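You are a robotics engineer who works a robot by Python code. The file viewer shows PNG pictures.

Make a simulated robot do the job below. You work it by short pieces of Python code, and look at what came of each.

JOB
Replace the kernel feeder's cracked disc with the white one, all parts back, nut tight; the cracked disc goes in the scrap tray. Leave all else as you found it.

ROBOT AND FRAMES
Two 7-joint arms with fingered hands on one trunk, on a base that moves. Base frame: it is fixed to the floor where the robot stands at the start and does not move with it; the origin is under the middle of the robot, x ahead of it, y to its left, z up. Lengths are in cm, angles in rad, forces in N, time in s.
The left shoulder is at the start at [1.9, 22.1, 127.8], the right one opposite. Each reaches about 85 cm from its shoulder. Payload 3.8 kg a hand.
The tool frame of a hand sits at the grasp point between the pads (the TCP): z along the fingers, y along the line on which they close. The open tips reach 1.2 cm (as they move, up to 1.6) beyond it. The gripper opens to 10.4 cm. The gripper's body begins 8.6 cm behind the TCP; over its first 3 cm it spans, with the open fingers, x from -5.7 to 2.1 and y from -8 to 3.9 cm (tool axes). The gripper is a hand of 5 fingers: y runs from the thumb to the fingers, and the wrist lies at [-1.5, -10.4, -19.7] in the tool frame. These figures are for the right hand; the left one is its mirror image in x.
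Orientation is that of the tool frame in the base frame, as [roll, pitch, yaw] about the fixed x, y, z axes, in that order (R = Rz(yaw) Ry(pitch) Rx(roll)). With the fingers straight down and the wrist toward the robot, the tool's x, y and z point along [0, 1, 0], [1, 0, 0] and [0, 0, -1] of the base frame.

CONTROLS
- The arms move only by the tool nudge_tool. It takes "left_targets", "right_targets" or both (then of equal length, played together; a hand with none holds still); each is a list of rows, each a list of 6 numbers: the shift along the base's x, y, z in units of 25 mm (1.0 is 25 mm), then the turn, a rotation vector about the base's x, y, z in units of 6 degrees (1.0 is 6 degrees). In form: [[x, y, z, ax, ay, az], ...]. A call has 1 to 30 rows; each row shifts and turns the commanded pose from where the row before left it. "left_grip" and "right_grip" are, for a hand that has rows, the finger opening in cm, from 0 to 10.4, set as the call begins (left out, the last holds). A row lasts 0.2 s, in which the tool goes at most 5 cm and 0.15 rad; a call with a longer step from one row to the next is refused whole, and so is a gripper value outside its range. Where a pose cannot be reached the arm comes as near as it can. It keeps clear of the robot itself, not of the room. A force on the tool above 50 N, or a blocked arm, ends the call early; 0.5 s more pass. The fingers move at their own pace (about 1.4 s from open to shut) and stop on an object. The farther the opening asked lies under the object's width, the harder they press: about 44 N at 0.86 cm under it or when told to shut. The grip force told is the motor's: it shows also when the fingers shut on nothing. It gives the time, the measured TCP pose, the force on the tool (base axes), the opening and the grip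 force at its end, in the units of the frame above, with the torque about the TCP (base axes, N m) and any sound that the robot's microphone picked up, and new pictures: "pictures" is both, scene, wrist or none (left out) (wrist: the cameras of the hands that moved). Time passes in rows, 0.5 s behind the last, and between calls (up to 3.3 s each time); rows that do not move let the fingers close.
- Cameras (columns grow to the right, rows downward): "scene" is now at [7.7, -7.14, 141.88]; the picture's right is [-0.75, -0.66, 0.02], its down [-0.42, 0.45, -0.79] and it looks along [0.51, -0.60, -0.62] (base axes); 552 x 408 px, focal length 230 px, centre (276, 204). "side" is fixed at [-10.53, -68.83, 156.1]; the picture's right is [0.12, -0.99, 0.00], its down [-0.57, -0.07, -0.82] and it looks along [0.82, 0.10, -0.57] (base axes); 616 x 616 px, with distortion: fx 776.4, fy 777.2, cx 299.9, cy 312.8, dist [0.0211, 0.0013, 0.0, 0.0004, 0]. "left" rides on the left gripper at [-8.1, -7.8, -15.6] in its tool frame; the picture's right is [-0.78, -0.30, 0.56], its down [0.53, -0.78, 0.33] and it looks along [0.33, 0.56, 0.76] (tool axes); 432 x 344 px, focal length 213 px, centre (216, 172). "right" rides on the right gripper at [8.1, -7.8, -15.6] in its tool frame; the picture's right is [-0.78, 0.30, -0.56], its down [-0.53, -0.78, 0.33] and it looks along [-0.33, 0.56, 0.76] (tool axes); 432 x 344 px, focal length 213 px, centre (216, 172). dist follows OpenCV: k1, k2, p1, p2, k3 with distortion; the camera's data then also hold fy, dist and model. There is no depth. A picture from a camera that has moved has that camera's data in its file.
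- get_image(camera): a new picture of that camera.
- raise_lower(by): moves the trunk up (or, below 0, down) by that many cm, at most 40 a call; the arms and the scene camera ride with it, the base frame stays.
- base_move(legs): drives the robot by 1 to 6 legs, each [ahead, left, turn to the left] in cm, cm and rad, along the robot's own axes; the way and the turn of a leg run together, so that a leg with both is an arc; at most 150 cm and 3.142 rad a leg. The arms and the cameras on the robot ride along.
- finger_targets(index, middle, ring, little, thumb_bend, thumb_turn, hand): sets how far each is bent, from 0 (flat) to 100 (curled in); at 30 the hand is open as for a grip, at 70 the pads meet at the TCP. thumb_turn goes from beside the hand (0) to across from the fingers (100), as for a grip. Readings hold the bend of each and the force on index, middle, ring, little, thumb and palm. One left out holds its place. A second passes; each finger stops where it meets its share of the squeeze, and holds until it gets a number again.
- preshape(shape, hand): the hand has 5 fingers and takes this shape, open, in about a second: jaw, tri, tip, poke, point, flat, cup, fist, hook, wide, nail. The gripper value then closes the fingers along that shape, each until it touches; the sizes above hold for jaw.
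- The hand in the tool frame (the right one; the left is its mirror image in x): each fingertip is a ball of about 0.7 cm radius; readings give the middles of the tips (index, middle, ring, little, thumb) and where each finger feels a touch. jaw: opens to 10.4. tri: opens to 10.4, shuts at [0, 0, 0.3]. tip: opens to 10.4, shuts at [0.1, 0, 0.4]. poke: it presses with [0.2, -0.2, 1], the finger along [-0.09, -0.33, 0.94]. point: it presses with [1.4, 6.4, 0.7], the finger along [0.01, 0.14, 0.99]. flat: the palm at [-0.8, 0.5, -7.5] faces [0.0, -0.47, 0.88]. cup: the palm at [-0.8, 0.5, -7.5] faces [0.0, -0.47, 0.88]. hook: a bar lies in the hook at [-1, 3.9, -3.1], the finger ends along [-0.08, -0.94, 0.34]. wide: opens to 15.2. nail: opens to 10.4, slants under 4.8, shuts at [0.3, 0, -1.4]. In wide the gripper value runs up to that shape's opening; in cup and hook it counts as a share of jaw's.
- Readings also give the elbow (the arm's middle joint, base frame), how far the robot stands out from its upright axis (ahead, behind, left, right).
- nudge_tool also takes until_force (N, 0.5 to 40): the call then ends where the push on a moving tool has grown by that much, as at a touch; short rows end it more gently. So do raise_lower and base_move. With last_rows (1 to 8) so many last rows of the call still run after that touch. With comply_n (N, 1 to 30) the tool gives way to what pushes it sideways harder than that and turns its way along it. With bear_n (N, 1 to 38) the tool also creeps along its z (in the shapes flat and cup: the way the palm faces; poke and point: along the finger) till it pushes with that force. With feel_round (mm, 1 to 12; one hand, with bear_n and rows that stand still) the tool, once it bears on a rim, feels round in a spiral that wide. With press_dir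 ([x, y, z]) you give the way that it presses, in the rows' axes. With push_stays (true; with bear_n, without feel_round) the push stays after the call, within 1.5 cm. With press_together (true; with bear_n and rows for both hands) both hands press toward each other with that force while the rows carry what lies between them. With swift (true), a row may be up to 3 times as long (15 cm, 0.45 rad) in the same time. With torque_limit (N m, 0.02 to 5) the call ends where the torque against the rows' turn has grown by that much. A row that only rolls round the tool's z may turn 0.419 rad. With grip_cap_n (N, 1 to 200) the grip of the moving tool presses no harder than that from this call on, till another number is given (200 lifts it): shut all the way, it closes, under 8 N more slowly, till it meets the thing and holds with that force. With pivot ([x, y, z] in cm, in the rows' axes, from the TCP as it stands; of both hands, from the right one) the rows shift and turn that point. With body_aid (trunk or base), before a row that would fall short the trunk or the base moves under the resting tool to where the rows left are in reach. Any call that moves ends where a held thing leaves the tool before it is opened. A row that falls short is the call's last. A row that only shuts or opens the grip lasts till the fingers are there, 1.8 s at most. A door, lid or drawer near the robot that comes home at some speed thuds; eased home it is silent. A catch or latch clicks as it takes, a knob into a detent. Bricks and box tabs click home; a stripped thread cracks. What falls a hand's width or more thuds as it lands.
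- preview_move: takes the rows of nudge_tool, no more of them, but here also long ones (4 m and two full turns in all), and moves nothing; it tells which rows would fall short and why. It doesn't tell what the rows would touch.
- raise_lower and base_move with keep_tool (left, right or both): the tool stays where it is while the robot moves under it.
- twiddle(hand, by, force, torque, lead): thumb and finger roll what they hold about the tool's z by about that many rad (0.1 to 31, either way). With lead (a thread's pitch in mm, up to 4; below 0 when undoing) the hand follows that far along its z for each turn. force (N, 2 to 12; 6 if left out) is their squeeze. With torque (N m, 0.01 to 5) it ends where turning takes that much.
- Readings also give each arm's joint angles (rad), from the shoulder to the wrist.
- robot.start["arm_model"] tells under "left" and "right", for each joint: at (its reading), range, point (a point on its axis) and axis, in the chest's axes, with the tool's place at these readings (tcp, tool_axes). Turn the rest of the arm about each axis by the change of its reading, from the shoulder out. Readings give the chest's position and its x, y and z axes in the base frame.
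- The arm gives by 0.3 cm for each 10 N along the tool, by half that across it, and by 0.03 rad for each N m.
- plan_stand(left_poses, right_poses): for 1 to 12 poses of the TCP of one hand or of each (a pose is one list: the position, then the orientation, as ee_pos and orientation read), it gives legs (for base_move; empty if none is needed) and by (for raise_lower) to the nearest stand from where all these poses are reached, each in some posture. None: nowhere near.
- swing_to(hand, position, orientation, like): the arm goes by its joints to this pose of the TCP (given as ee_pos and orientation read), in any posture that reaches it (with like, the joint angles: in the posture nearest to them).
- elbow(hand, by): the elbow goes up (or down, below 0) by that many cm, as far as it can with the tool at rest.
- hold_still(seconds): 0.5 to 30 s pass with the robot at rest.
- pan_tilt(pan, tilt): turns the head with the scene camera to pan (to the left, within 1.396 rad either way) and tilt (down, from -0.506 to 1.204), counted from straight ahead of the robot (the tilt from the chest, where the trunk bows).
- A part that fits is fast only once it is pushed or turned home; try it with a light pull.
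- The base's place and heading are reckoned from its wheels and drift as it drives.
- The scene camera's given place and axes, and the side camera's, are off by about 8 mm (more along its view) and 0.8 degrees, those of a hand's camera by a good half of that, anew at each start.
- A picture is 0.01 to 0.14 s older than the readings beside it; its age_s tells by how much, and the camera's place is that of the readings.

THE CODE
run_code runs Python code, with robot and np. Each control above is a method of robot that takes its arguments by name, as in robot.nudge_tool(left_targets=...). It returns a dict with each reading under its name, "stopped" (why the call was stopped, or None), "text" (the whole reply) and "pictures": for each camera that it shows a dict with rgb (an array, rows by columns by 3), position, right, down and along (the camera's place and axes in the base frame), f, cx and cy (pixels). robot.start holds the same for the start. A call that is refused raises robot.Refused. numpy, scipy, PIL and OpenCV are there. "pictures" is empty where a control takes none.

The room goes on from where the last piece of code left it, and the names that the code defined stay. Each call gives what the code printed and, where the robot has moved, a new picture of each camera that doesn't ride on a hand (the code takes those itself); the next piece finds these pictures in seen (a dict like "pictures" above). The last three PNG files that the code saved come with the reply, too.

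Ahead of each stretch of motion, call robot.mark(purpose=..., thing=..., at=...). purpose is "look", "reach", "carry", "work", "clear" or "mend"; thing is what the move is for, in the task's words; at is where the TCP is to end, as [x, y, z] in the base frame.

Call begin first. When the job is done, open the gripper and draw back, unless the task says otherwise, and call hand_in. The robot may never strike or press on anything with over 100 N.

Request:
begin()

```text
The code runs in /workdir/runs/start0.
clock: 0.0
left_ee_pos: [42.37, -7.27, 107.5]
left_orientation: [3.141, 0.001, 1.57]
left_contact_force: [-0.1, -0.2, -0.1]
left_wrist_torque: [0.01, 0.04, 0.03]
left_grip_width: 10.36
left_grasp_force: 0.0
left_shape: jaw
left_bend: [30.0, 30.0, 30.0, 30.0, 30.0, 97.0]
left_finger forces: [0.0, 0.1, 0.0, 0.1, 0.0, 0.0]
left_fingertips: [[-0.53, 5.77, 0.28], [1.1, 5.86, 0.46], [2.79, 5.99, -0.04], [4.28, 5.75, -1.93], [-0.02, -5.92, 0.24]]
left_joint angles: [1.428, 0.262, -1.435, 1.897, 0.787, -1.709, 1.522]
left_elbow: [30.64, 27.01, 123.02]
right_ee_pos: [28.77, -43.8, 104.24]
right_orientation: [3.141, 0.0, 1.572]
right_contact_force: [0.0, -0.4, -0.3]
right_wrist_torque: [-0.01, -0.03, -0.01]
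right_grip_width: 10.36
right_grasp_force: 0.1
right_shape: jaw
right_bend: [30.0, 30.0, 30.0, 30.0, 30.0, 97.0]
right_finger forces: [0.0, 0.0, 0.0, 0.0, 0.0, 0.1]
right_fingertips: [[0.56, 5.85, 0.24], [-1.1, 5.93, 0.41], [-2.81, 5.9, 0.04], [-4.28, 5.63, -1.89], [-0.05, -5.91, 0.23]]
right_joint angles: [0.281, 2.508, -1.005, 2.382, 0.908, 0.042, 1.11]
right_elbow: [-2.01, -41.48, 149.53]
trunk travel left (down, up): [-35.0, 10.6]
robot x, y, heading: [0.0, 0.06, 0.001]
stands out: [50.1, 37.9, 33.3, 50.2]
chest position: [-2.02, -0.02, 127.94]
chest axes: [[0.9995, 0.0, -0.0315], [0.0, 1.0, 0.0001], [0.0315, -0.0001, 0.9995]]
head pan, tilt: [-0.845, 0.646]
at 0 s; pictures: scene, side
```

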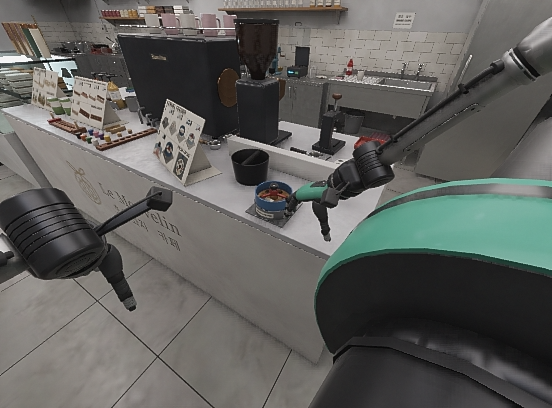

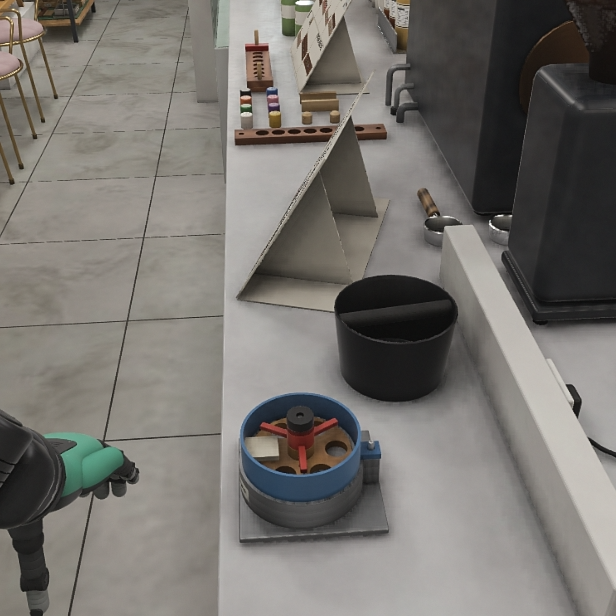

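```python
from PIL import Image
import numpy as np, cv2, json
print(robot.start.keys())
def save(p, name, box=None, scale=1):
    im = Image.fromarray(np.asarray(p['rgb']).astype(np.uint8))
    if box: im = im.crop(box)
    if scale!=1: im = im.resize((int(im.width*scale), int(im.height*scale)), Image.LANCZOS)
    im.save(name)
s = robot.get_image(camera='side')
print(s.keys())
ps = s['pictures']['side']
print({k:v for k,v in ps.items() if k!='rgb'})
save(ps,'side_zoom.png',(220,370,410,560),5)
sc = robot.get_image(camera='scene')['pictures']['scene']
print({k:v for k,v in sc.items() if k!='rgb'})
save(sc,'scene_zoom.png',(200,110,420,270),5)
r = robot.get_image(camera='right')['pictures']['right']
print({k:v for k,v in r.items() if k!='rgb'})
save(r,'right.png',None,2)
print(robot.start['arm_model'])
```

```text
dict_keys(['stopped', 'text', 'clock', 'left_ee_pos', 'left_orientation', 'left_contact_force', 'left_wrist_torque', 'left_grip_width', 'left_grasp_force', 'left_shape', 'left_bend', 'left_finger forces', 'left_fingertips', 'left_joint angles', 'left_elbow', 'right_ee_pos', 'right_orientation', 'right_contact_force', 'right_wrist_torque', 'right_grip_width', 'right_grasp_force', 'right_shape', 'right_bend', 'right_finger forces', 'right_fingertips', 'right_joint angles', 'right_elbow', 'trunk travel left (down, up)', 'robot x, y, heading', 'stands out', 'chest position', 'chest axes', 'head pan, tilt', 'pictures', 'arm_model'])
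dict_keys(['stopped', 'text', 'taken', 'pictures'])
{'position': array([-10.53, -68.83, 156.1 ]), 'right': array([ 0.1181, -0.993 ,  0.    ]), 'down': array([-0.5666, -0.0674, -0.8213]), 'along': array([ 0.8155,  0.097 , -0.5706]), 'f': 776.4, 'cx': 299.9, 'cy': 312.8, 'fy': 777.2, 'dist': array([0.0211, 0.0013, 0.    , 0.0004, 0.    ]), 'model': 'radial', 'age_s': 0.091}
{'position': array([  7.7 ,  -7.14, 141.88]), 'right': array([-0.7469, -0.6645,  0.0234]), 'down': array([-0.4246,  0.4495, -0.7859]), 'along': array([ 0.5117, -0.5969, -0.6179]), 'f': 230.5, 'cx': 276.0, 'cy': 204.0, 'age_s': 0.04}
{'position': array([ 20.87, -35.66, 119.77]), 'right': array([ 0.2957, -0.7762,  0.5569]), 'down': array([-0.7763, -0.5349, -0.3334]), 'along': array([ 0.5568, -0.3338, -0.7607]), 'f': 212.7, 'cx': 216.0, 'cy': 172.0, 'age_s': 0.025}
{'left': {'at': [1.42855, 0.26128, -1.43484, 1.89717, 0.78749, -1.70815, 1.52263], 'range': [[-1.15192, 2.96706], [-0.40143, 2.56563], [-2.56563, 2.56563], [0.03491, 2.51327], [-2.86234, 2.86234], [-2.00713, 2.00713], [-3.00197, 3.00197]], 'point': [[3.98, 15.22, 0.02], [3.98, 22.12, 0.02], [12.36, 24.39, -1.18], [32.71, 26.84, -3.69], [35.14, 16.27, -2.54], [34.06, -5.8, 0.51], [37.51, -5.8, -3.78]], 'axis': [[0.0, -1.0, 0.0001], [0.1417, 0.0001, 0.9899], [-0.9563, -0.2583, 0.1369], [-0.1057, -0.1311, -0.9857], [0.0484, 0.9894, -0.1367], [-0.7784, -0.0484, -0.6259], [-0.6266, 0.0, 0.7793]], 'slides': [False, False, False, False, False, False, False], 'tcp': [45.12, -7.3, -18.88], 'tool_axes': [[-0.0002, 1.0, -0.0001], [0.9995, 0.0002, 0.0314], [0.0314, -0.0001, -0.9995]]}, 'right': {'at': [0.28117, 2.50734, -1.00531, 2.38255, 0.90809, 0.04224, 1.10951], 'range': [[-1.15192, 2.96706], [-0.40143, 2.56563], [-2.56563, 2.56563], [0.03491, 2.51327],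 [-2.86234, 2.86234], [-2.00713, 2.00713], [-3.00197, 3.00197]], 'point': [[3.98, -15.19, 0.03], [3.98, -22.1, 0.03], [2.02, -27.29, 6.81], [-0.61, -41.41, 21.65], [6.76, -44.48, 14.22], [20.41, -45.33, -3.4], [23.86, -45.33, -7.68]], 'axis': [[0.0, -1.0, 0.0001], [-0.9607, 0.0, -0.2776], [-0.2236, -0.5925, 0.7739], [0.723, 0.4317, 0.5394], [0.6121, -0.0383, -0.7898], [0.6973, -0.4448, 0.562], [0.6273, -0.0005, -0.7788]], 'slides': [False, False, False, False, False, False, False], 'tcp': [31.49, -43.84, -22.77], 'tool_axes': [[0.0001, 1.0, -0.0005], [0.9995, -0.0001, 0.0323], [0.0323, -0.0005, -0.9995]]}}
at 0 s; pictures: side_zoom.png, scene_zoom.png, right.png
```

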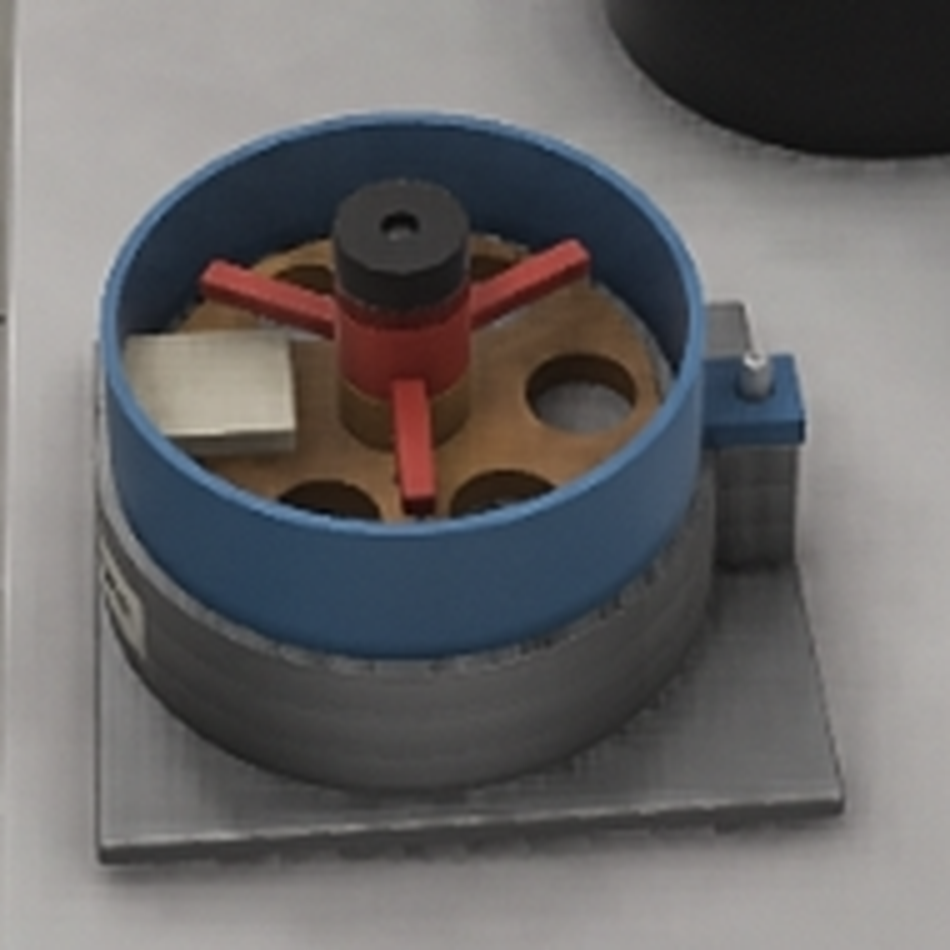

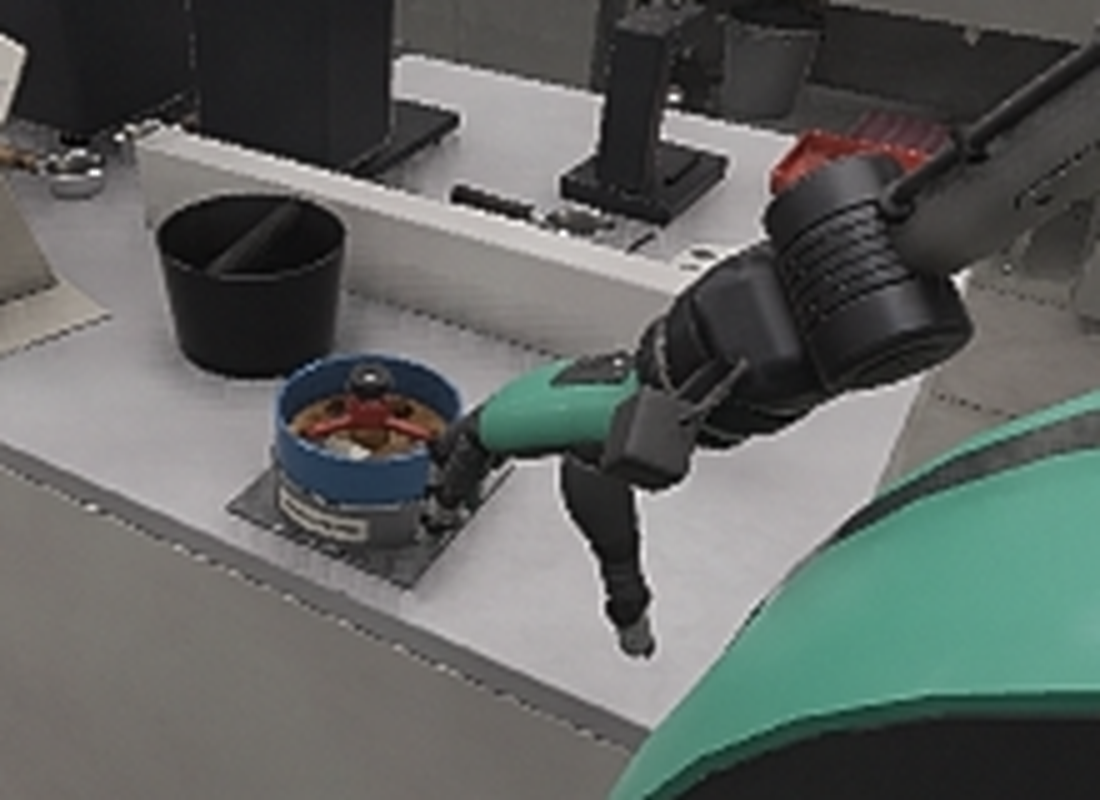

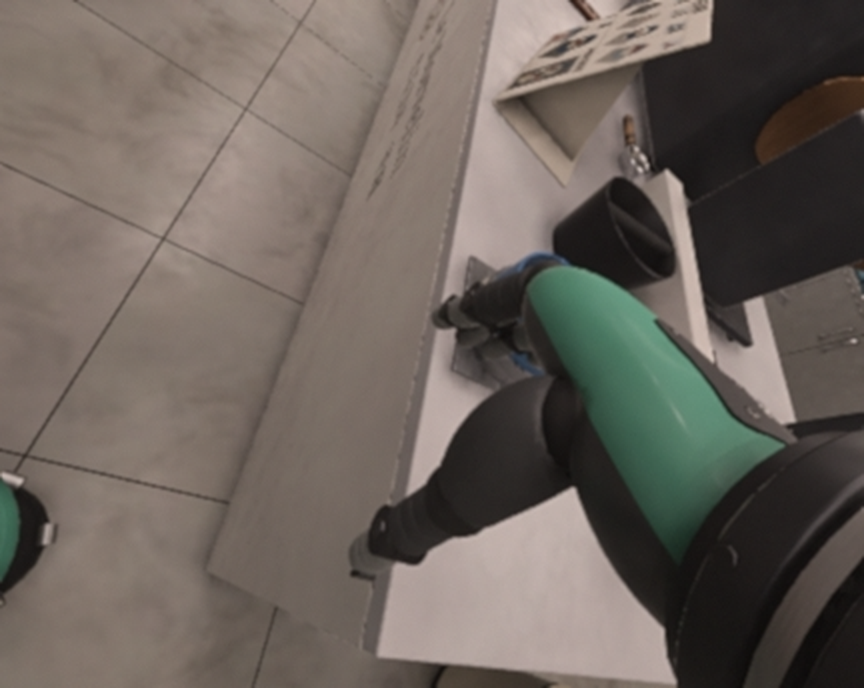

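```python
def ray(p, u, v):
    fx=p['f']; fy=p.get('fy',fx)
    if 'dist' in p and p['dist'] is not None:
        K=np.array([[fx,0,p['cx']],[0,fy,p['cy']],[0,0,1.]])
        q=cv2.undistortPoints(np.array([[[u,v]]],float),K,np.array(p['dist'],float))[0,0]
        x,y=q
    else:
        x=(u-p['cx'])/fx; y=(v-p['cy'])/fy
    d=np.array(p['along'])+x*np.array(p['right'])+y*np.array(p['down'])
    return np.array(p['position'],float), d/np.linalg.norm(d)
def onz(p,u,v,z):
    o,d=ray(p,u,v); return o+d*(z-o[2])/d[2]
def tri(*obs):
    A=np.zeros((3,3)); b=np.zeros(3); rs=[]
    for p,u,v in obs:
        o,d=ray(p,u,v); M=np.eye(3)-np.outer(d,d); A+=M; b+=M@o; rs.append((o,M))
    X=np.linalg.solve(A,b)
    return X,[round(float(np.linalg.norm(M@(X-o))),2) for o,M in rs]
def proj(p,X):
    X=np.atleast_2d(np.array(X,float))-np.array(p['position'])
    z=X@np.array(p['along']); x=X@np.array(p['right'])/z; y=X@np.array(p['down'])/z
    if 'dist' in p and p['dist'] is not None:
        k1,k2,p1,p2,k3=p['dist']; r2=x*x+y*y; f=1+k1*r2+k2*r2**2+k3*r2**3
        x,y=x*f+2*p1*x*y+p2*(r2+2*x*x), y*f+p1*(r2+2*y*y)+2*p2*x*y
    return np.stack([p['cx']+p['f']*x, p['cy']+p.get('fy',p['f'])*y],-1)
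side0=ps; scene0=sc; right0=r
S=lambda x,y:(side0,220+x/5,370+y/5)
C=lambda x,y:(scene0,200+x/5,110+y/5)
print('nut top',tri(S(400,226),C(370,376)))
print('plate corner near-left',tri(S(100,850),C(410,582),(right0,492/2,392/2)))
print('plate corner near-left',tri(S(100,850),C(410,582)))
print('knock box', tri((side0,396,307),C(252,243)))
print('sign corner', tri((side0,238,297),(right0,498/2,101/2)))
for z in (84,86,88,90):
    print(z, onz(side0,240,540,z), onz(side0,389,531,z), onz(side0,219,600,z), onz(side0,227,150,z), onz(scene0,340,161,z))
save(scene0,'scene_zoom.png',(300,110,420,200),9)
l=robot.get_image(camera='left')['pictures']['left']; save(l,'left.png',None,2)
```

```text
nut top (array([ 55.42717798, -60.91896789,  94.87850538]), [0.59, 0.59])
plate corner near-left (array([ 44.29457927, -55.914731  ,  86.3828524 ]), [0.39, 2.46, 2.63])
plate corner near-left (array([ 45.97550664, -55.12386745,  83.89955574]), [0.49, 0.49])
knock box (array([ 79.75594347, -71.5811506 ,  93.71482695]), [1.08, 1.08])
sign corner (array([ 93.53109145, -46.13142334,  85.89465238]), [0.28, 0.28])
84 [ 46.51648483 -55.1406695   84.        ] [ 49.82437808 -72.03320954  84.        ] [ 38.55753183 -54.34825947  84.        ] [156.3629921  -31.89488305  84.        ] [  55.46016475 -114.88945422   84.        ]
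86 [ 44.93405807 -55.52040128  86.        ] [ 48.15019284 -71.94435491  86.        ] [ 37.19588046 -54.74997211  86.        ] [151.7335055  -32.91943553  86.        ] [  53.80984807 -111.16625263   86.        ]
88 [ 43.35163131 -55.90013305  88.        ] [ 46.47600759 -71.85550027  88.        ] [ 35.83422909 -55.15168474  88.        ] [147.10401889 -33.94398801  88.        ] [  52.15953138 -107.44305103   88.        ]
90 [ 41.76920454 -56.27986483  90.        ] [ 44.80182235 -71.76664564  90.        ] [ 34.47257772 -55.55339738  90.        ] [142.47453229 -34.96854049  90.        ] [  50.5092147  -103.71984943   90.        ]
at 0 s; pictures: scene_zoom.png, left.png
```

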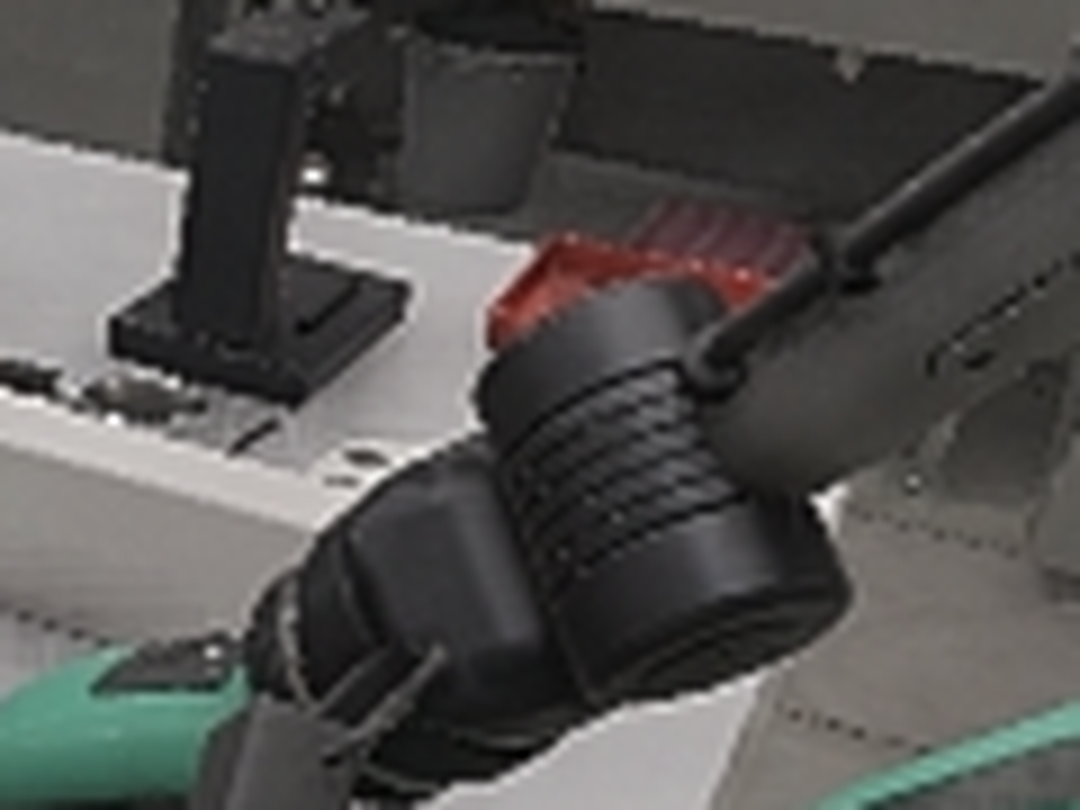

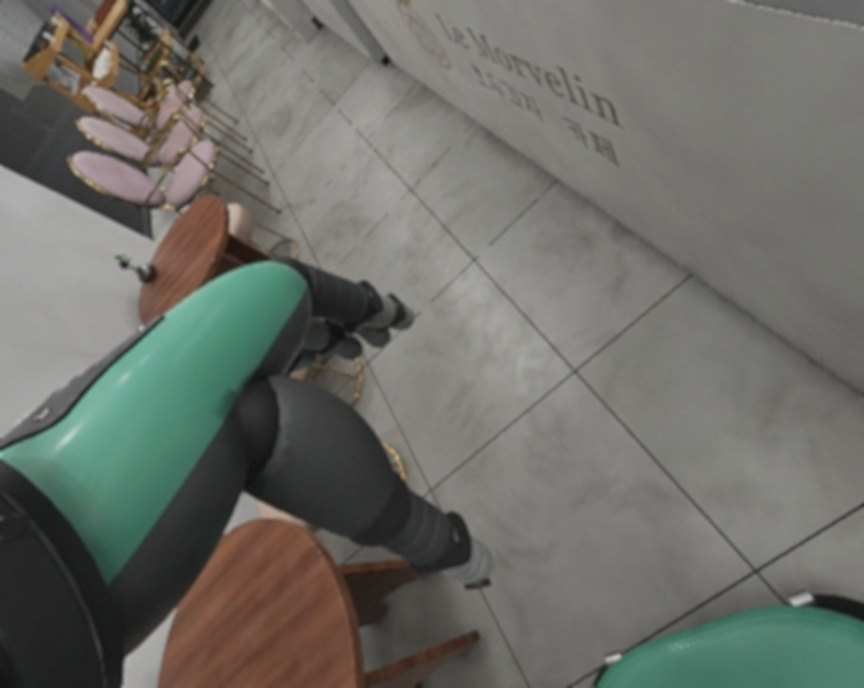

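```python
for z in (83,84,85,86):
    print('z',z)
    print(' top corner (right cam)', onz(right0,378/2,656/2,z).round(1), 'edge', onz(right0,497/2,2,z).round(1), 'end edge', onz(right0,670/2,684/2,z).round(1))
    print(' scene end edge', onz(*C(880,490),z).round(1), onz(*C(965,275),z).round(1),' back edge', onz(*C(410,57),z).round(1), onz(*C(790,135),z).round(1))
    print(' front edge', onz(*C(0,440),z).round(1), onz(*C(650,728),z).round(1))
    print(' wall foot', onz(*C(345,287),z).round(1), onz(*C(560,355),z).round(1), onz(side0,560,560,z).round(1), onz(side0,470,370,z).round(1))
    print(' tray', onz(scene0,300+565/9,110+240/9,z+4).round(1), onz(scene0,300+490/9,110+320/9,z+4).round(1))
print('floor corner', onz(right0,209/2,572/2,0), onz(scene0,317,364,0))
save(scene0,'scene_full.png',None,2.5)
save(side0,'side_full.png',None,2)
```

```text
z 83
 top corner (right cam) [ 19.2 -57.1  83. ] edge [130.7 -37.9  83. ] end edge [ 26.1 -97.1  83. ]
 scene end edge [ 24.8 -90.3  83. ] [  33.1 -132.9   83. ]  back edge [ 120.7 -143.1   83. ] [  64.8 -156.1   83. ]
 front edge [ 82.5 -45.   83. ] [ 25.7 -55.8  83. ]
 wall foot [ 79.5 -84.4  83. ] [ 55.8 -89.1  83. ] [ 48.9 -91.3  83. ] [ 82.1 -83.3  83. ]
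 tray [  59.  -148.6   87. ] [  56.5 -132.4   87. ]
z 84
 top corner (right cam) [ 19.2 -56.5  84. ] edge [127.7 -37.8  84. ] end edge [ 26.  -95.4  84. ]
 scene end edge [ 24.5 -88.9  84. ] [  32.7 -130.7   84. ]  back edge [ 118.8 -140.8   84. ] [  63.8 -153.5   84. ]
 front edge [ 81.3 -44.4  84. ] [ 25.4 -55.   84. ]
 wall foot [ 78.2 -83.1  84. ] [ 54.9 -87.7  84. ] [ 48.1 -91.   84. ] [ 80.9 -83.1  84. ]
 tray [  58. -146.   88.] [  55.6 -130.1   88. ]
z 85
 top corner (right cam) [ 19.3 -55.9  85. ] edge [124.8 -37.8  85. ] end edge [ 25.8 -93.8  85. ]
 scene end edge [ 24.2 -87.5  85. ] [  32.3 -128.6   85. ]  back edge [ 116.9 -138.5   85. ] [  62.8 -151.    85. ]
 front edge [ 80.  -43.8  85. ] [ 25.1 -54.2  85. ]
 wall foot [ 77.  -81.8  85. ] [ 54.1 -86.3  85. ] [ 47.3 -90.7  85. ] [ 79.6 -82.9  85. ]
 tray [  57.1 -143.5   89. ] [  54.7 -127.8   89. ]
z 86
 top corner (right cam) [ 19.3 -55.4  86. ] edge [121.8 -37.7  86. ] end edge [ 25.7 -92.1  86. ]
 scene end edge [ 23.9 -86.   86. ] [  31.8 -126.5   86. ]  back edge [ 115.  -136.2   86. ] [  61.9 -148.5   86. ]
 front edge [ 78.7 -43.1  86. ] [ 24.8 -53.4  86. ]
 wall foot [ 75.8 -80.5  86. ] [ 53.3 -84.9  86. ] [ 46.5 -90.4  86. ] [ 78.3 -82.7  86. ]
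 tray [  56.2 -140.9   90. ] [  53.8 -125.5   90. ]
floor corner [ 19.48098032 -56.43617005   0.        ] [ 17.9943628  -56.47212295   0.        ]
at 0 s; pictures: scene_full.png, side_full.png
```

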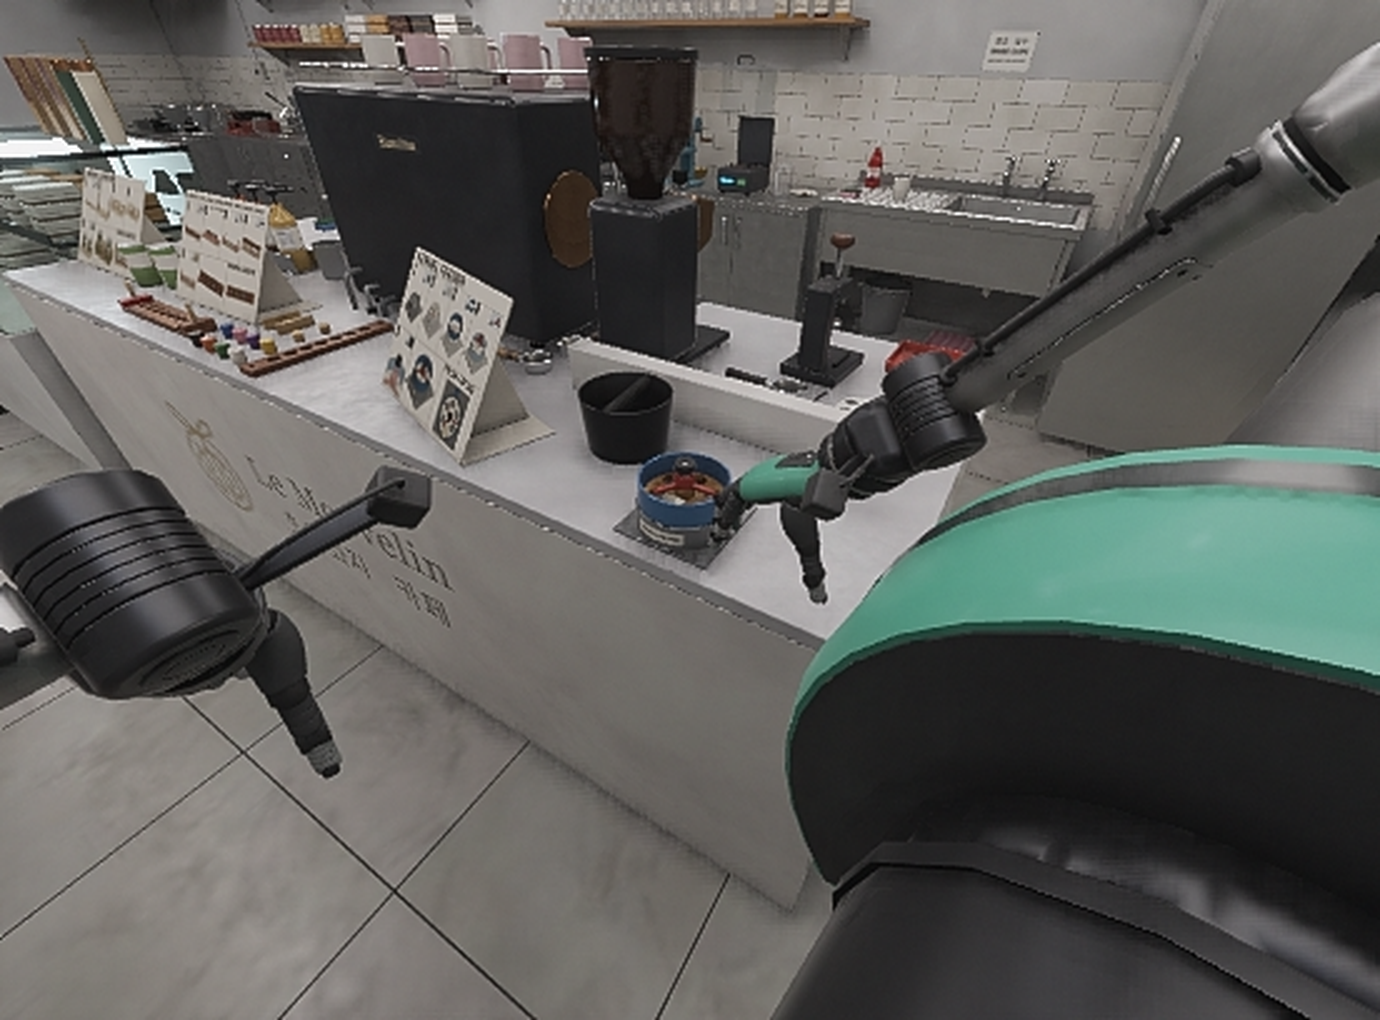

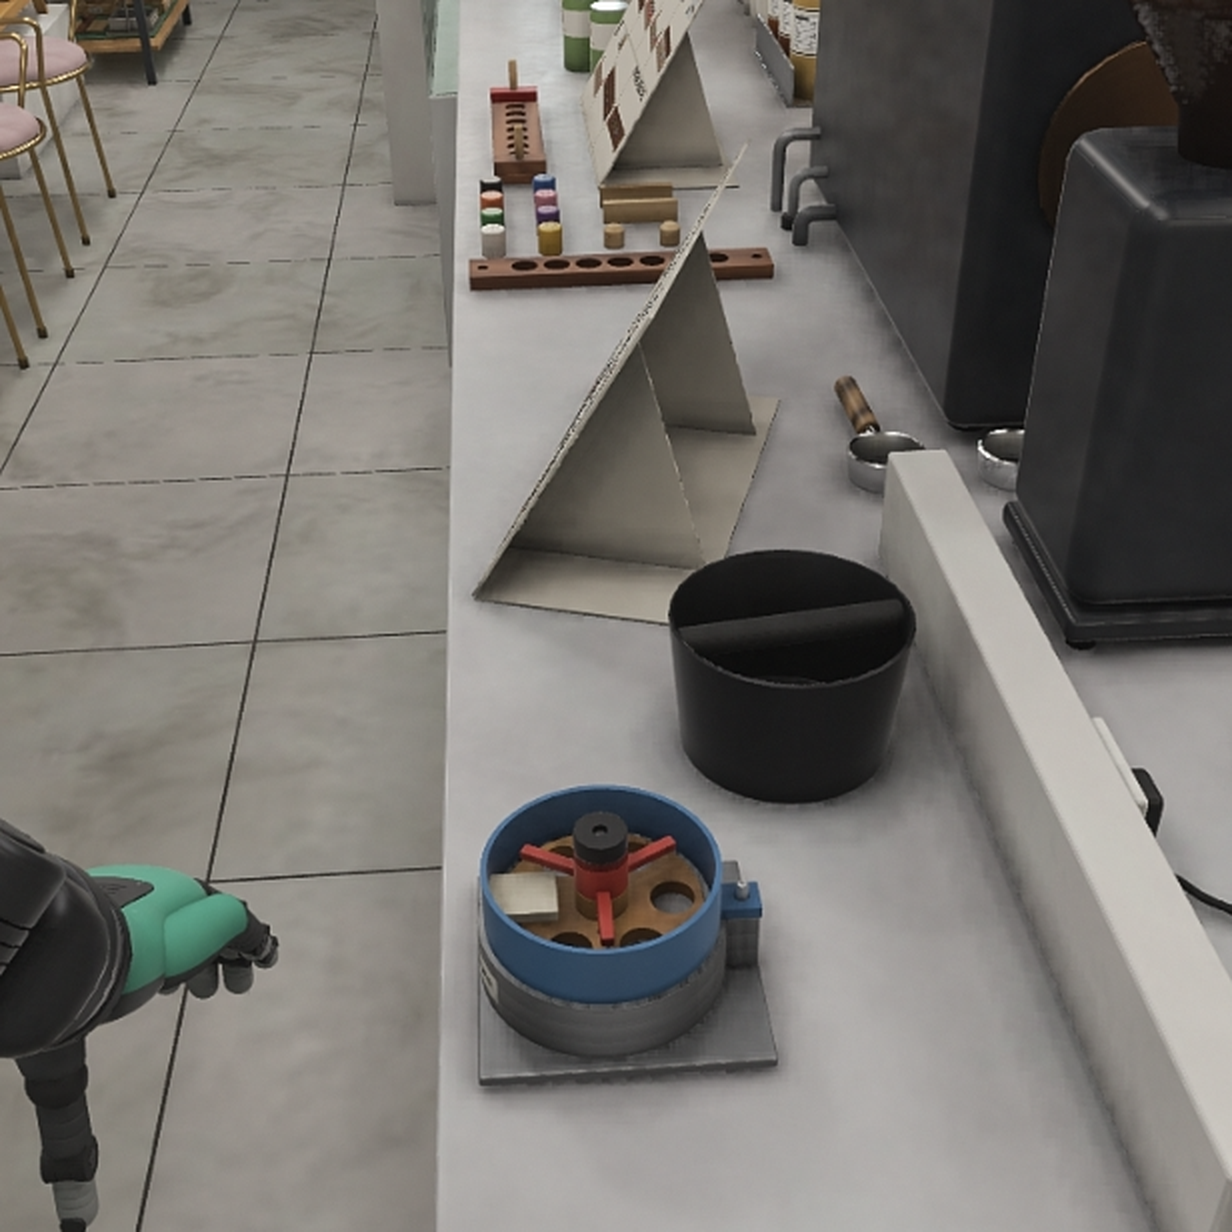

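```python
ims=[np.asarray(robot.get_image(camera='scene')['pictures']['scene']['rgb']).astype(float) for _ in range(4)]
avg=np.mean(ims,0).astype(np.uint8)
src=np.float32([[417,247],[514,297],[461,462],[380,384]])/2.5-0.3
dst=np.float32([[20,20],[880,20],[880,780],[20,780]])
H=cv2.getPerspectiveTransform(src,dst)
Image.fromarray(cv2.warpPerspective(avg,H,(900,800),flags=cv2.INTER_CUBIC)).save('card.png')
src=np.float32([[555,45],[715,-5],[712,42],[498,101]])/2
save(right0,'r_zoom.png',(230,0,380,100),7)
save(right0,'r_zoom2.png',(150,280,380,344),5)
for z in (0,30,60,84): print(onz(right0,440/2,668/2,z), onz(right0,560/2,684/2,z))
for q in [[417,247],[514,297],[461,462],[380,384]]:
    print(ray(scene0,q[0]/2.5,q[1]/2.5))
print(tri((scene0,417/2.5,247/2.5),(side0,747/2,145/2)), tri((scene0,461/2.5,462/2.5),(side0,474/2,597/2)),tri((scene0,514/2.5,297/2.5),(side0,650/2,320/2)), onz(scene0,380/2.5,384/2.5,84))
```

```text
[  17.42330545 -125.8070184     0.        ] [  24.39762072 -174.27733083    0.        ]
[  18.2866338  -103.22698541   30.        ] [  23.51402198 -139.55644977   30.        ]
[ 19.14996215 -80.64695241  60.        ] [  22.63042323 -104.8355687    60.        ]
[ 19.84062483 -62.58292601  84.        ] [ 21.92354424 -77.05886385  84.        ]
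(array([  7.7 ,  -7.14, 141.88]), array([ 0.88503756, -0.40707514, -0.22582813]))
(array([  7.7 ,  -7.14, 141.88]), array([ 0.80864495, -0.50505773, -0.30167871]))
(array([  7.7 ,  -7.14, 141.88]), array([ 0.78191431, -0.34308139, -0.52048552]))
(array([  7.7 ,  -7.14, 141.88]), array([ 0.87028003, -0.29204986, -0.39663529]))
(array([134.53662646, -65.40039788, 109.82782194]), [0.3, 0.3]) (array([ 95.48849159, -45.60242296,  83.70054005]), [0.21, 0.21]) (array([ 92.7337793 , -60.16784936, 110.41818005]), [0.25, 0.25]) [134.69779806 -49.75810981  84.        ]
at 0 s; pictures: card.png, r_zoom.png, r_zoom2.png
```

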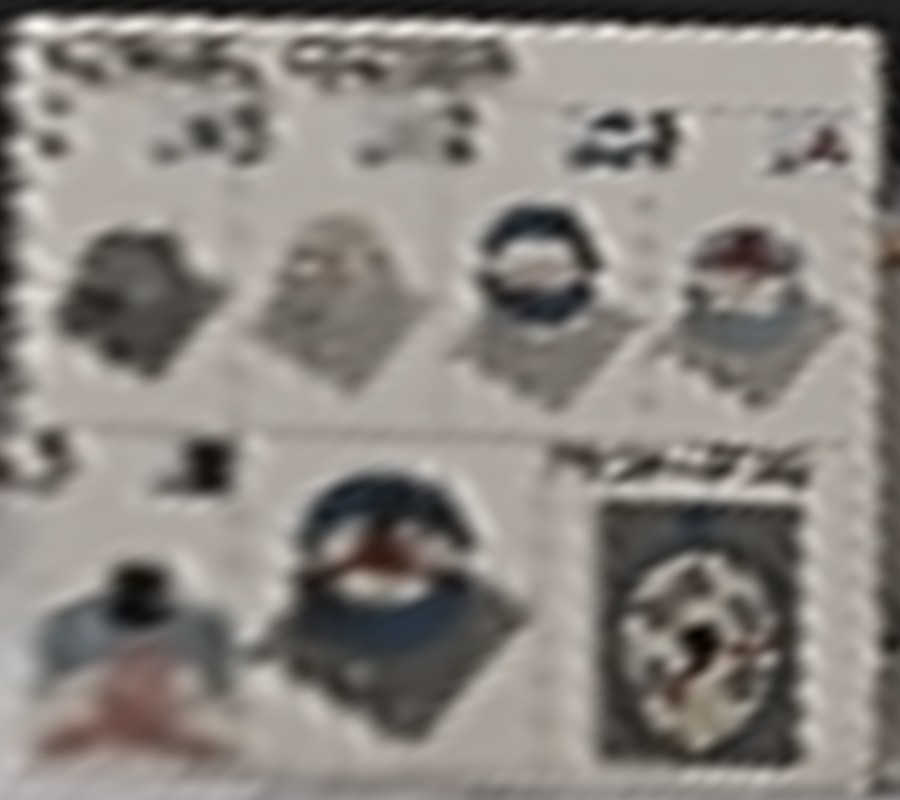

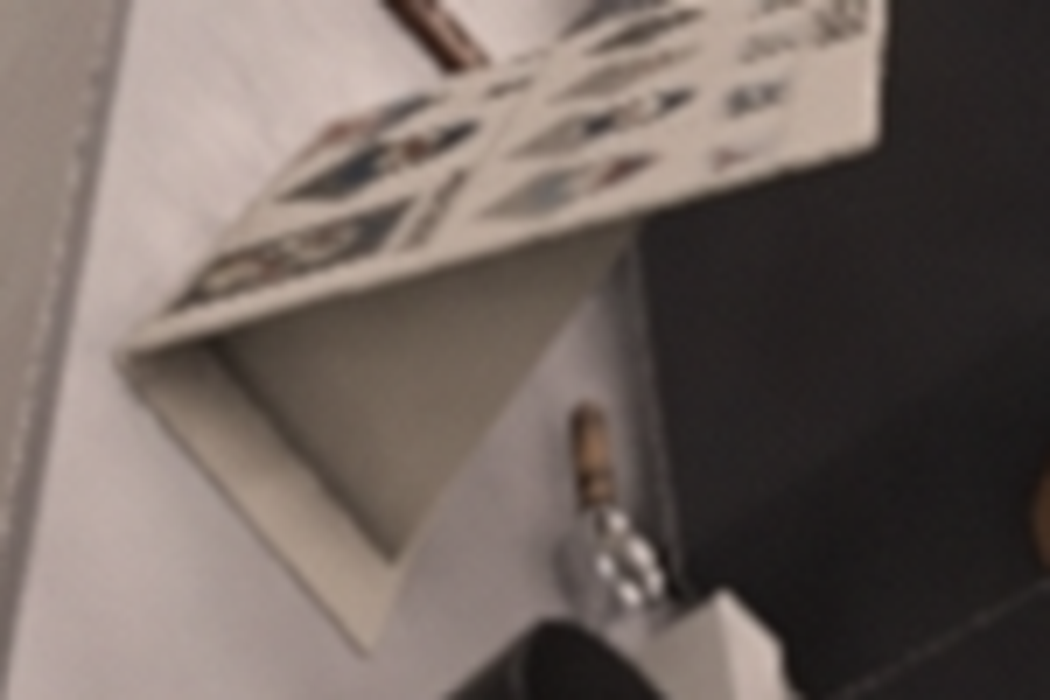

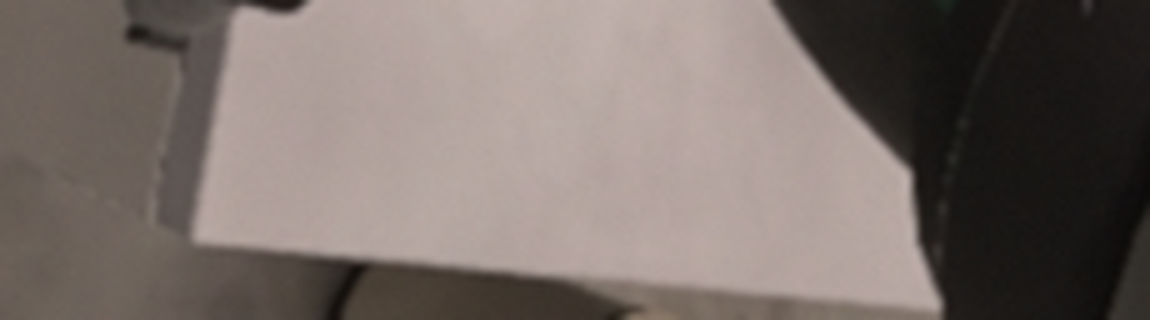

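```python
left0=l
print({k:v for k,v in l.items() if k!='rgb'})
for z in (45,60,72):
    print(z,[onz(left0,x/2,y/2,z).round(0) for x,y in [(260,520),(330,560),(362,660),(170,630),(215,198),(228,240),(140,310)]])
print('legs',[onz(left0,x/2,y/2,0).round(0) for x,y in [(478,635),(415,565),(400,470),(360,370),(295,245)]])
for z in (15,25,35): print('base',z,[onz(left0,x/2,y/2,z).round(0) for x,y in [(600,680),(680,625),(750,607),(860,620)]],[onz(right0,x/2,y/2,z).round(0) for x,y in [(0,480),(18,530),(0,585)]])
print('base floor',[onz(left0,x/2,y/2,10).round(0) for x,y in [(612,658),(802,598),(860,605)]],[onz(right0,x/2,y/2,10).round(0) for x,y in [(12,478),(50,533)]])
print('counter foot',[onz(left0,x/2,y/2,0).round(0) for x,y in [(862,392),(690,275),(385,60)]])
th=np.radians(10.2); U=np.array([np.cos(th),np.sin(th),0]); V=np.array([np.sin(th),-np.cos(th),0]); O=np.array([19,-56.5,0])
def cw(u,v,z): return O+u*U+v*V+np.array([0,0,z])
def wc(P): P=np.array(P,float)-O; return np.array([P@U,P@V,P[2]])
print(wc([55.4,-60.9,95]))
yawF=th-np.pi/2+np.pi/2
def pose(P,yaw): return list(np.round(P,2))+[np.pi,0,yaw]
for name,poses in dict(feeder=[pose(cw(34.6,10.8,88),yawF),pose(cw(34.6,10.8,105),yawF),pose(cw(12,15,86),yawF)],
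                       disc=[pose(cw(26,63,88),yawF+np.pi/2),pose(cw(16,86,92),yawF+np.pi/2)]).items():
    r=robot.plan_stand(right_poses=poses); print(name,{k:v for k,v in r.items() if k!='pictures'})
```

```text
{'position': array([ 34.82, -15.5 , 123.15]), 'right': array([-0.2953, -0.776 , -0.5574]), 'down': array([-0.7771,  0.5344, -0.3324]), 'along': array([ 0.5558,  0.335 , -0.7608]), 'f': 212.7, 'cx': 216.0, 'cy': 172.0, 'age_s': 0.037}
45 [array([76., 86., 45.]), array([58., 62., 45.]), array([37., 58., 45.]), array([ 61., 127.,  45.]), array([245., 103.,  45.]), array([203.,  94.,  45.]), array([217., 168.,  45.])]
60 [array([68., 66., 60.]), array([53., 47., 60.]), array([37., 44., 60.]), array([ 56., 100.,  60.]), array([204.,  80.,  60.]), array([171.,  73.,  60.]), array([182., 133.,  60.])]
72 [array([62., 51., 72.]), array([50., 35., 72.]), array([36., 33., 72.]), array([52., 78., 72.]), array([172.,  62.,  72.]), array([145.,  56.,  72.]), array([154., 105.,  72.])]
legs [array([34., 57.,  0.]), array([57., 71.,  0.]), array([87., 68.,  0.]), array([135.,  74.,   0.]), array([238.,  97.,   0.])]
base 15 [array([20., 24., 15.]), array([24.,  4., 15.]), array([23., -9., 15.]), array([ 18., -22.,  15.])] [array([ 21., -15.,  15.]), array([ 16., -22.,  15.]), array([  8., -25.,  15.])]
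base 25 [array([21., 20., 25.]), array([25.,  2., 25.]), array([25., -9., 25.]), array([ 19., -22.,  25.])] [array([ 21., -17.,  25.]), array([ 16., -23.,  25.]), array([  9., -26.,  25.])]
base 35 [array([22., 16., 35.]), array([26.,  0., 35.]), array([ 26., -10.,  35.]), array([ 21., -21.,  35.])] [array([ 21., -19.,  35.]), array([ 17., -25.,  35.]), array([ 11., -27.,  35.])]
base floor [array([22., 21., 10.]), array([ 22., -17.,  10.]), array([ 19., -24.,  10.])] [array([ 22., -15.,  10.]), array([ 17., -26.,  10.])]
counter foot [array([ 50., -51.,   0.]), array([ 94., -42.,   0.]), array([320.,   1.,  -0.])]
[35.04554727 10.77634522 95.        ]
feeder {'stopped': None, 'text': 'legs: [[7.5, 0.0, 0.0]]\nby: -10.0', 'legs': [[7.5, 0.0, 0.0]], 'by': -10.0}
disc {'stopped': None, 'text': 'legs: [[-7.5, -90.0, 0.0]]\nby: -20.0', 'legs': [[-7.5, -90.0, 0.0]], 'by': -20.0}
at 0 s; pictures: scene, side
```

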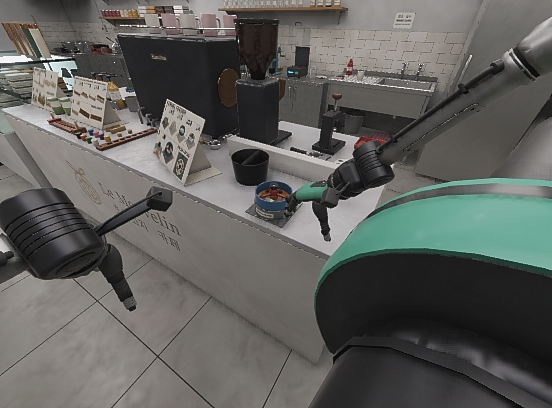

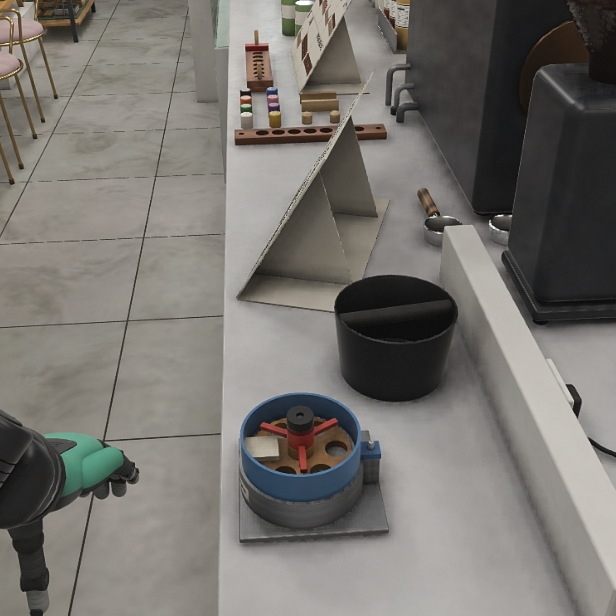

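```python
from scipy.spatial.transform import Rotation as Rot
from scipy.optimize import least_squares
AM=robot.start['arm_model']
def fk_chest(hand,q):
    m=AM[hand]; R=np.eye(3); t=np.zeros(3); pts=[]
    for i in range(7):
        a=np.array(m['axis'][i]); a=a/np.linalg.norm(a); p=np.array(m['point'][i])
        pts.append(R@p+t)
        Ri=Rot.from_rotvec(a*(q[i]-m['at'][i])).as_matrix()
        t=R@(p-Ri@p)+t; R=R@Ri
    return R@np.array(m['tcp'])+t, R@np.array(m['tool_axes']).T, np.array(pts)
def chest(rd): return np.array(rd['chest position']), np.array(rd['chest axes']).T
def ik(hand,P,R,cp,cR,q0=None,elb=None,w=0.05):
    m=AM[hand]; lo,hi=np.array(m['range']).T; mid=(lo+hi)/2
    if q0 is None: q0=mid
    def f(q):
        p,Rr,pts=fk_chest(hand,q); p=cp+cR@p; Rr=cR@Rr
        return np.r_[p-P, 30*Rot.from_matrix(Rr@R.T).as_rotvec(), w*(2*(q-mid)/(hi-lo))**3*5]
    s=least_squares(f,np.clip(q0,lo+1e-3,hi-1e-3),bounds=(lo,hi))
    q=s.x; p,Rr,pts=fk_chest(hand,q)
    return q, np.linalg.norm(s.fun[:6]), np.min(np.minimum(q-lo,hi-q)), cp+cR@pts[3]
def Rdown(yaw): return Rot.from_euler('xyz',[np.pi,0,yaw]).as_matrix()
cp,cR=chest(robot.start)
for hand,sg in (('right',-1),):
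  for P in ([47,-5,88],[47,-15,88],[47,-25,88],[47,-15,108],[55,-15,88],[62,-15,88],[47,-40,86],[40,-20,110]):
    for dy in (0,0.5,1.0):
        q,e,mg,el=ik(hand,np.array(P),Rdown(np.pi/2+dy),cp,cR,AM[hand]['at'])
        print(P,dy,q.round(2),round(e,2),round(mg,2),el.round(0))
# feeder's sizes from the side camera
sides=[np.asarray(robot.get_image(camera='side')['pictures']['side']['rgb']).astype(float) for _ in range(6)]
side0=dict(side0); side0['rgb']=np.mean(sides,0).astype(np.uint8)
save(side0,'side_zoom.png',(230,380,400,550),7)
```

```text
[47, -5, 88] 0 [-1.15  2.57  0.66  2.06  0.65 -0.76  1.98] 8.24 0.0 [ 26. -37. 135.]
[47, -5, 88] 0.5 [-1.15  2.57  0.6   1.99  0.5  -0.44  1.68] 6.11 0.0 [ 26. -37. 135.]
[47, -5, 88] 1.0 [-1.15  2.57  0.57  1.88  1.03 -0.09  0.74] 5.7 0.0 [ 26. -37. 135.]
[47, -15, 88] 0 [-1.15  2.57  0.51  1.99  0.54 -0.7   2.05] 2.41 0.0 [ 26. -37. 135.]
[47, -15, 88] 0.5 [-1.15  2.57  0.43  1.89  0.24 -0.32  1.9 ] 0.72 0.0 [ 26. -37. 135.]
[47, -15, 88] 1.0 [-1.15  2.57  0.4   1.74  0.54  0.12  1.18] 1.06 0.0 [ 26. -37. 135.]
[47, -25, 88] 0 [-1.15  2.36  0.42  1.93  0.42 -0.59  1.94] 0.01 0.0 [ 23. -42. 133.]
[47, -25, 88] 0.5 [ 0.48  1.09 -0.82  1.82  0.99 -0.75  0.13] 0.0 0.69 [ 10. -47. 115.]
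[47, -25, 88] 1.0 [-1.15  2.39  0.33  1.62  0.24  0.31  1.31] 0.01 0.0 [ 23. -41. 134.]
[47, -15, 108] 0 [-0.82  2.34  0.78  2.14  1.16 -0.93  1.45] 0.0 0.23 [ 20. -42. 141.]
[47, -15, 108] 0.5 [-0.76  2.25  0.67  2.08  1.44 -0.59  0.71] 0.0 0.31 [ 18. -44. 140.]
[47, -15, 108] 1.0 [-0.69  2.38  0.5   1.91 -0.67  0.46  2.51] 0.0 0.18 [ 18. -41. 143.]
[55, -15, 88] 0 [-1.15  2.57  0.54  1.8   0.71 -0.55  1.85] 5.37 0.0 [ 26. -37. 135.]
[55, -15, 88] 0.5 [ 0.76  0.71 -0.98  1.53  0.85 -0.88  0.2 ] 0.0 0.99 [ 19. -39. 111.]
[55, -15, 88] 1.0 [-1.15  2.57  0.49  1.61  2.86 -0.19 -1.13] 5.5 0.0 [ 26. -37. 135.]
[62, -15, 88] 0 [-1.15  2.57  0.56  1.66  0.85 -0.45  1.67] 8.97 0.0 [ 26. -37. 135.]
[62, -15, 88] 0.5 [ 0.91  0.51 -0.99  1.14  0.97 -0.84 -0.03] 0.0 0.91 [ 24. -34. 112.]
[62, -15, 88] 1.0 [ 0.98  0.39 -0.88  0.82  1.38 -1.01 -0.9 ] 0.0 0.79 [ 26. -31. 113.]
[47, -40, 86] 0 [ 0.34  1.27 -0.75  1.7   0.84 -0.62  0.59] 0.0 0.81 [  7. -49. 118.]
[47, -40, 86] 0.5 [ 0.13  1.03 -0.26  1.52  1.36 -0.84 -0.56] 0.0 1.0 [  6. -47. 112.]
[47, -40, 86] 1.0 [ 0.82  1.18 -1.16  1.25 -1.05  0.89  1.82] 0.0 1.12 [ 13. -48. 119.]
[40, -20, 110] 0 [-0.47  2.07  0.52  2.42  1.17 -0.99  1.36] 0.0 0.09 [ 12. -47. 140.]
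[40, -20, 110] 0.5 [-0.36  1.94  0.38  2.34  1.46 -0.73  0.56] 0.0 0.18 [  9. -49. 138.]
[40, -20, 110] 1.0 [-0.28  2.23  0.16  2.16 -0.67  0.5   2.44] 0.0 0.34 [ 10. -45. 144.]
at 0 s; pictures: side_zoom.png
```

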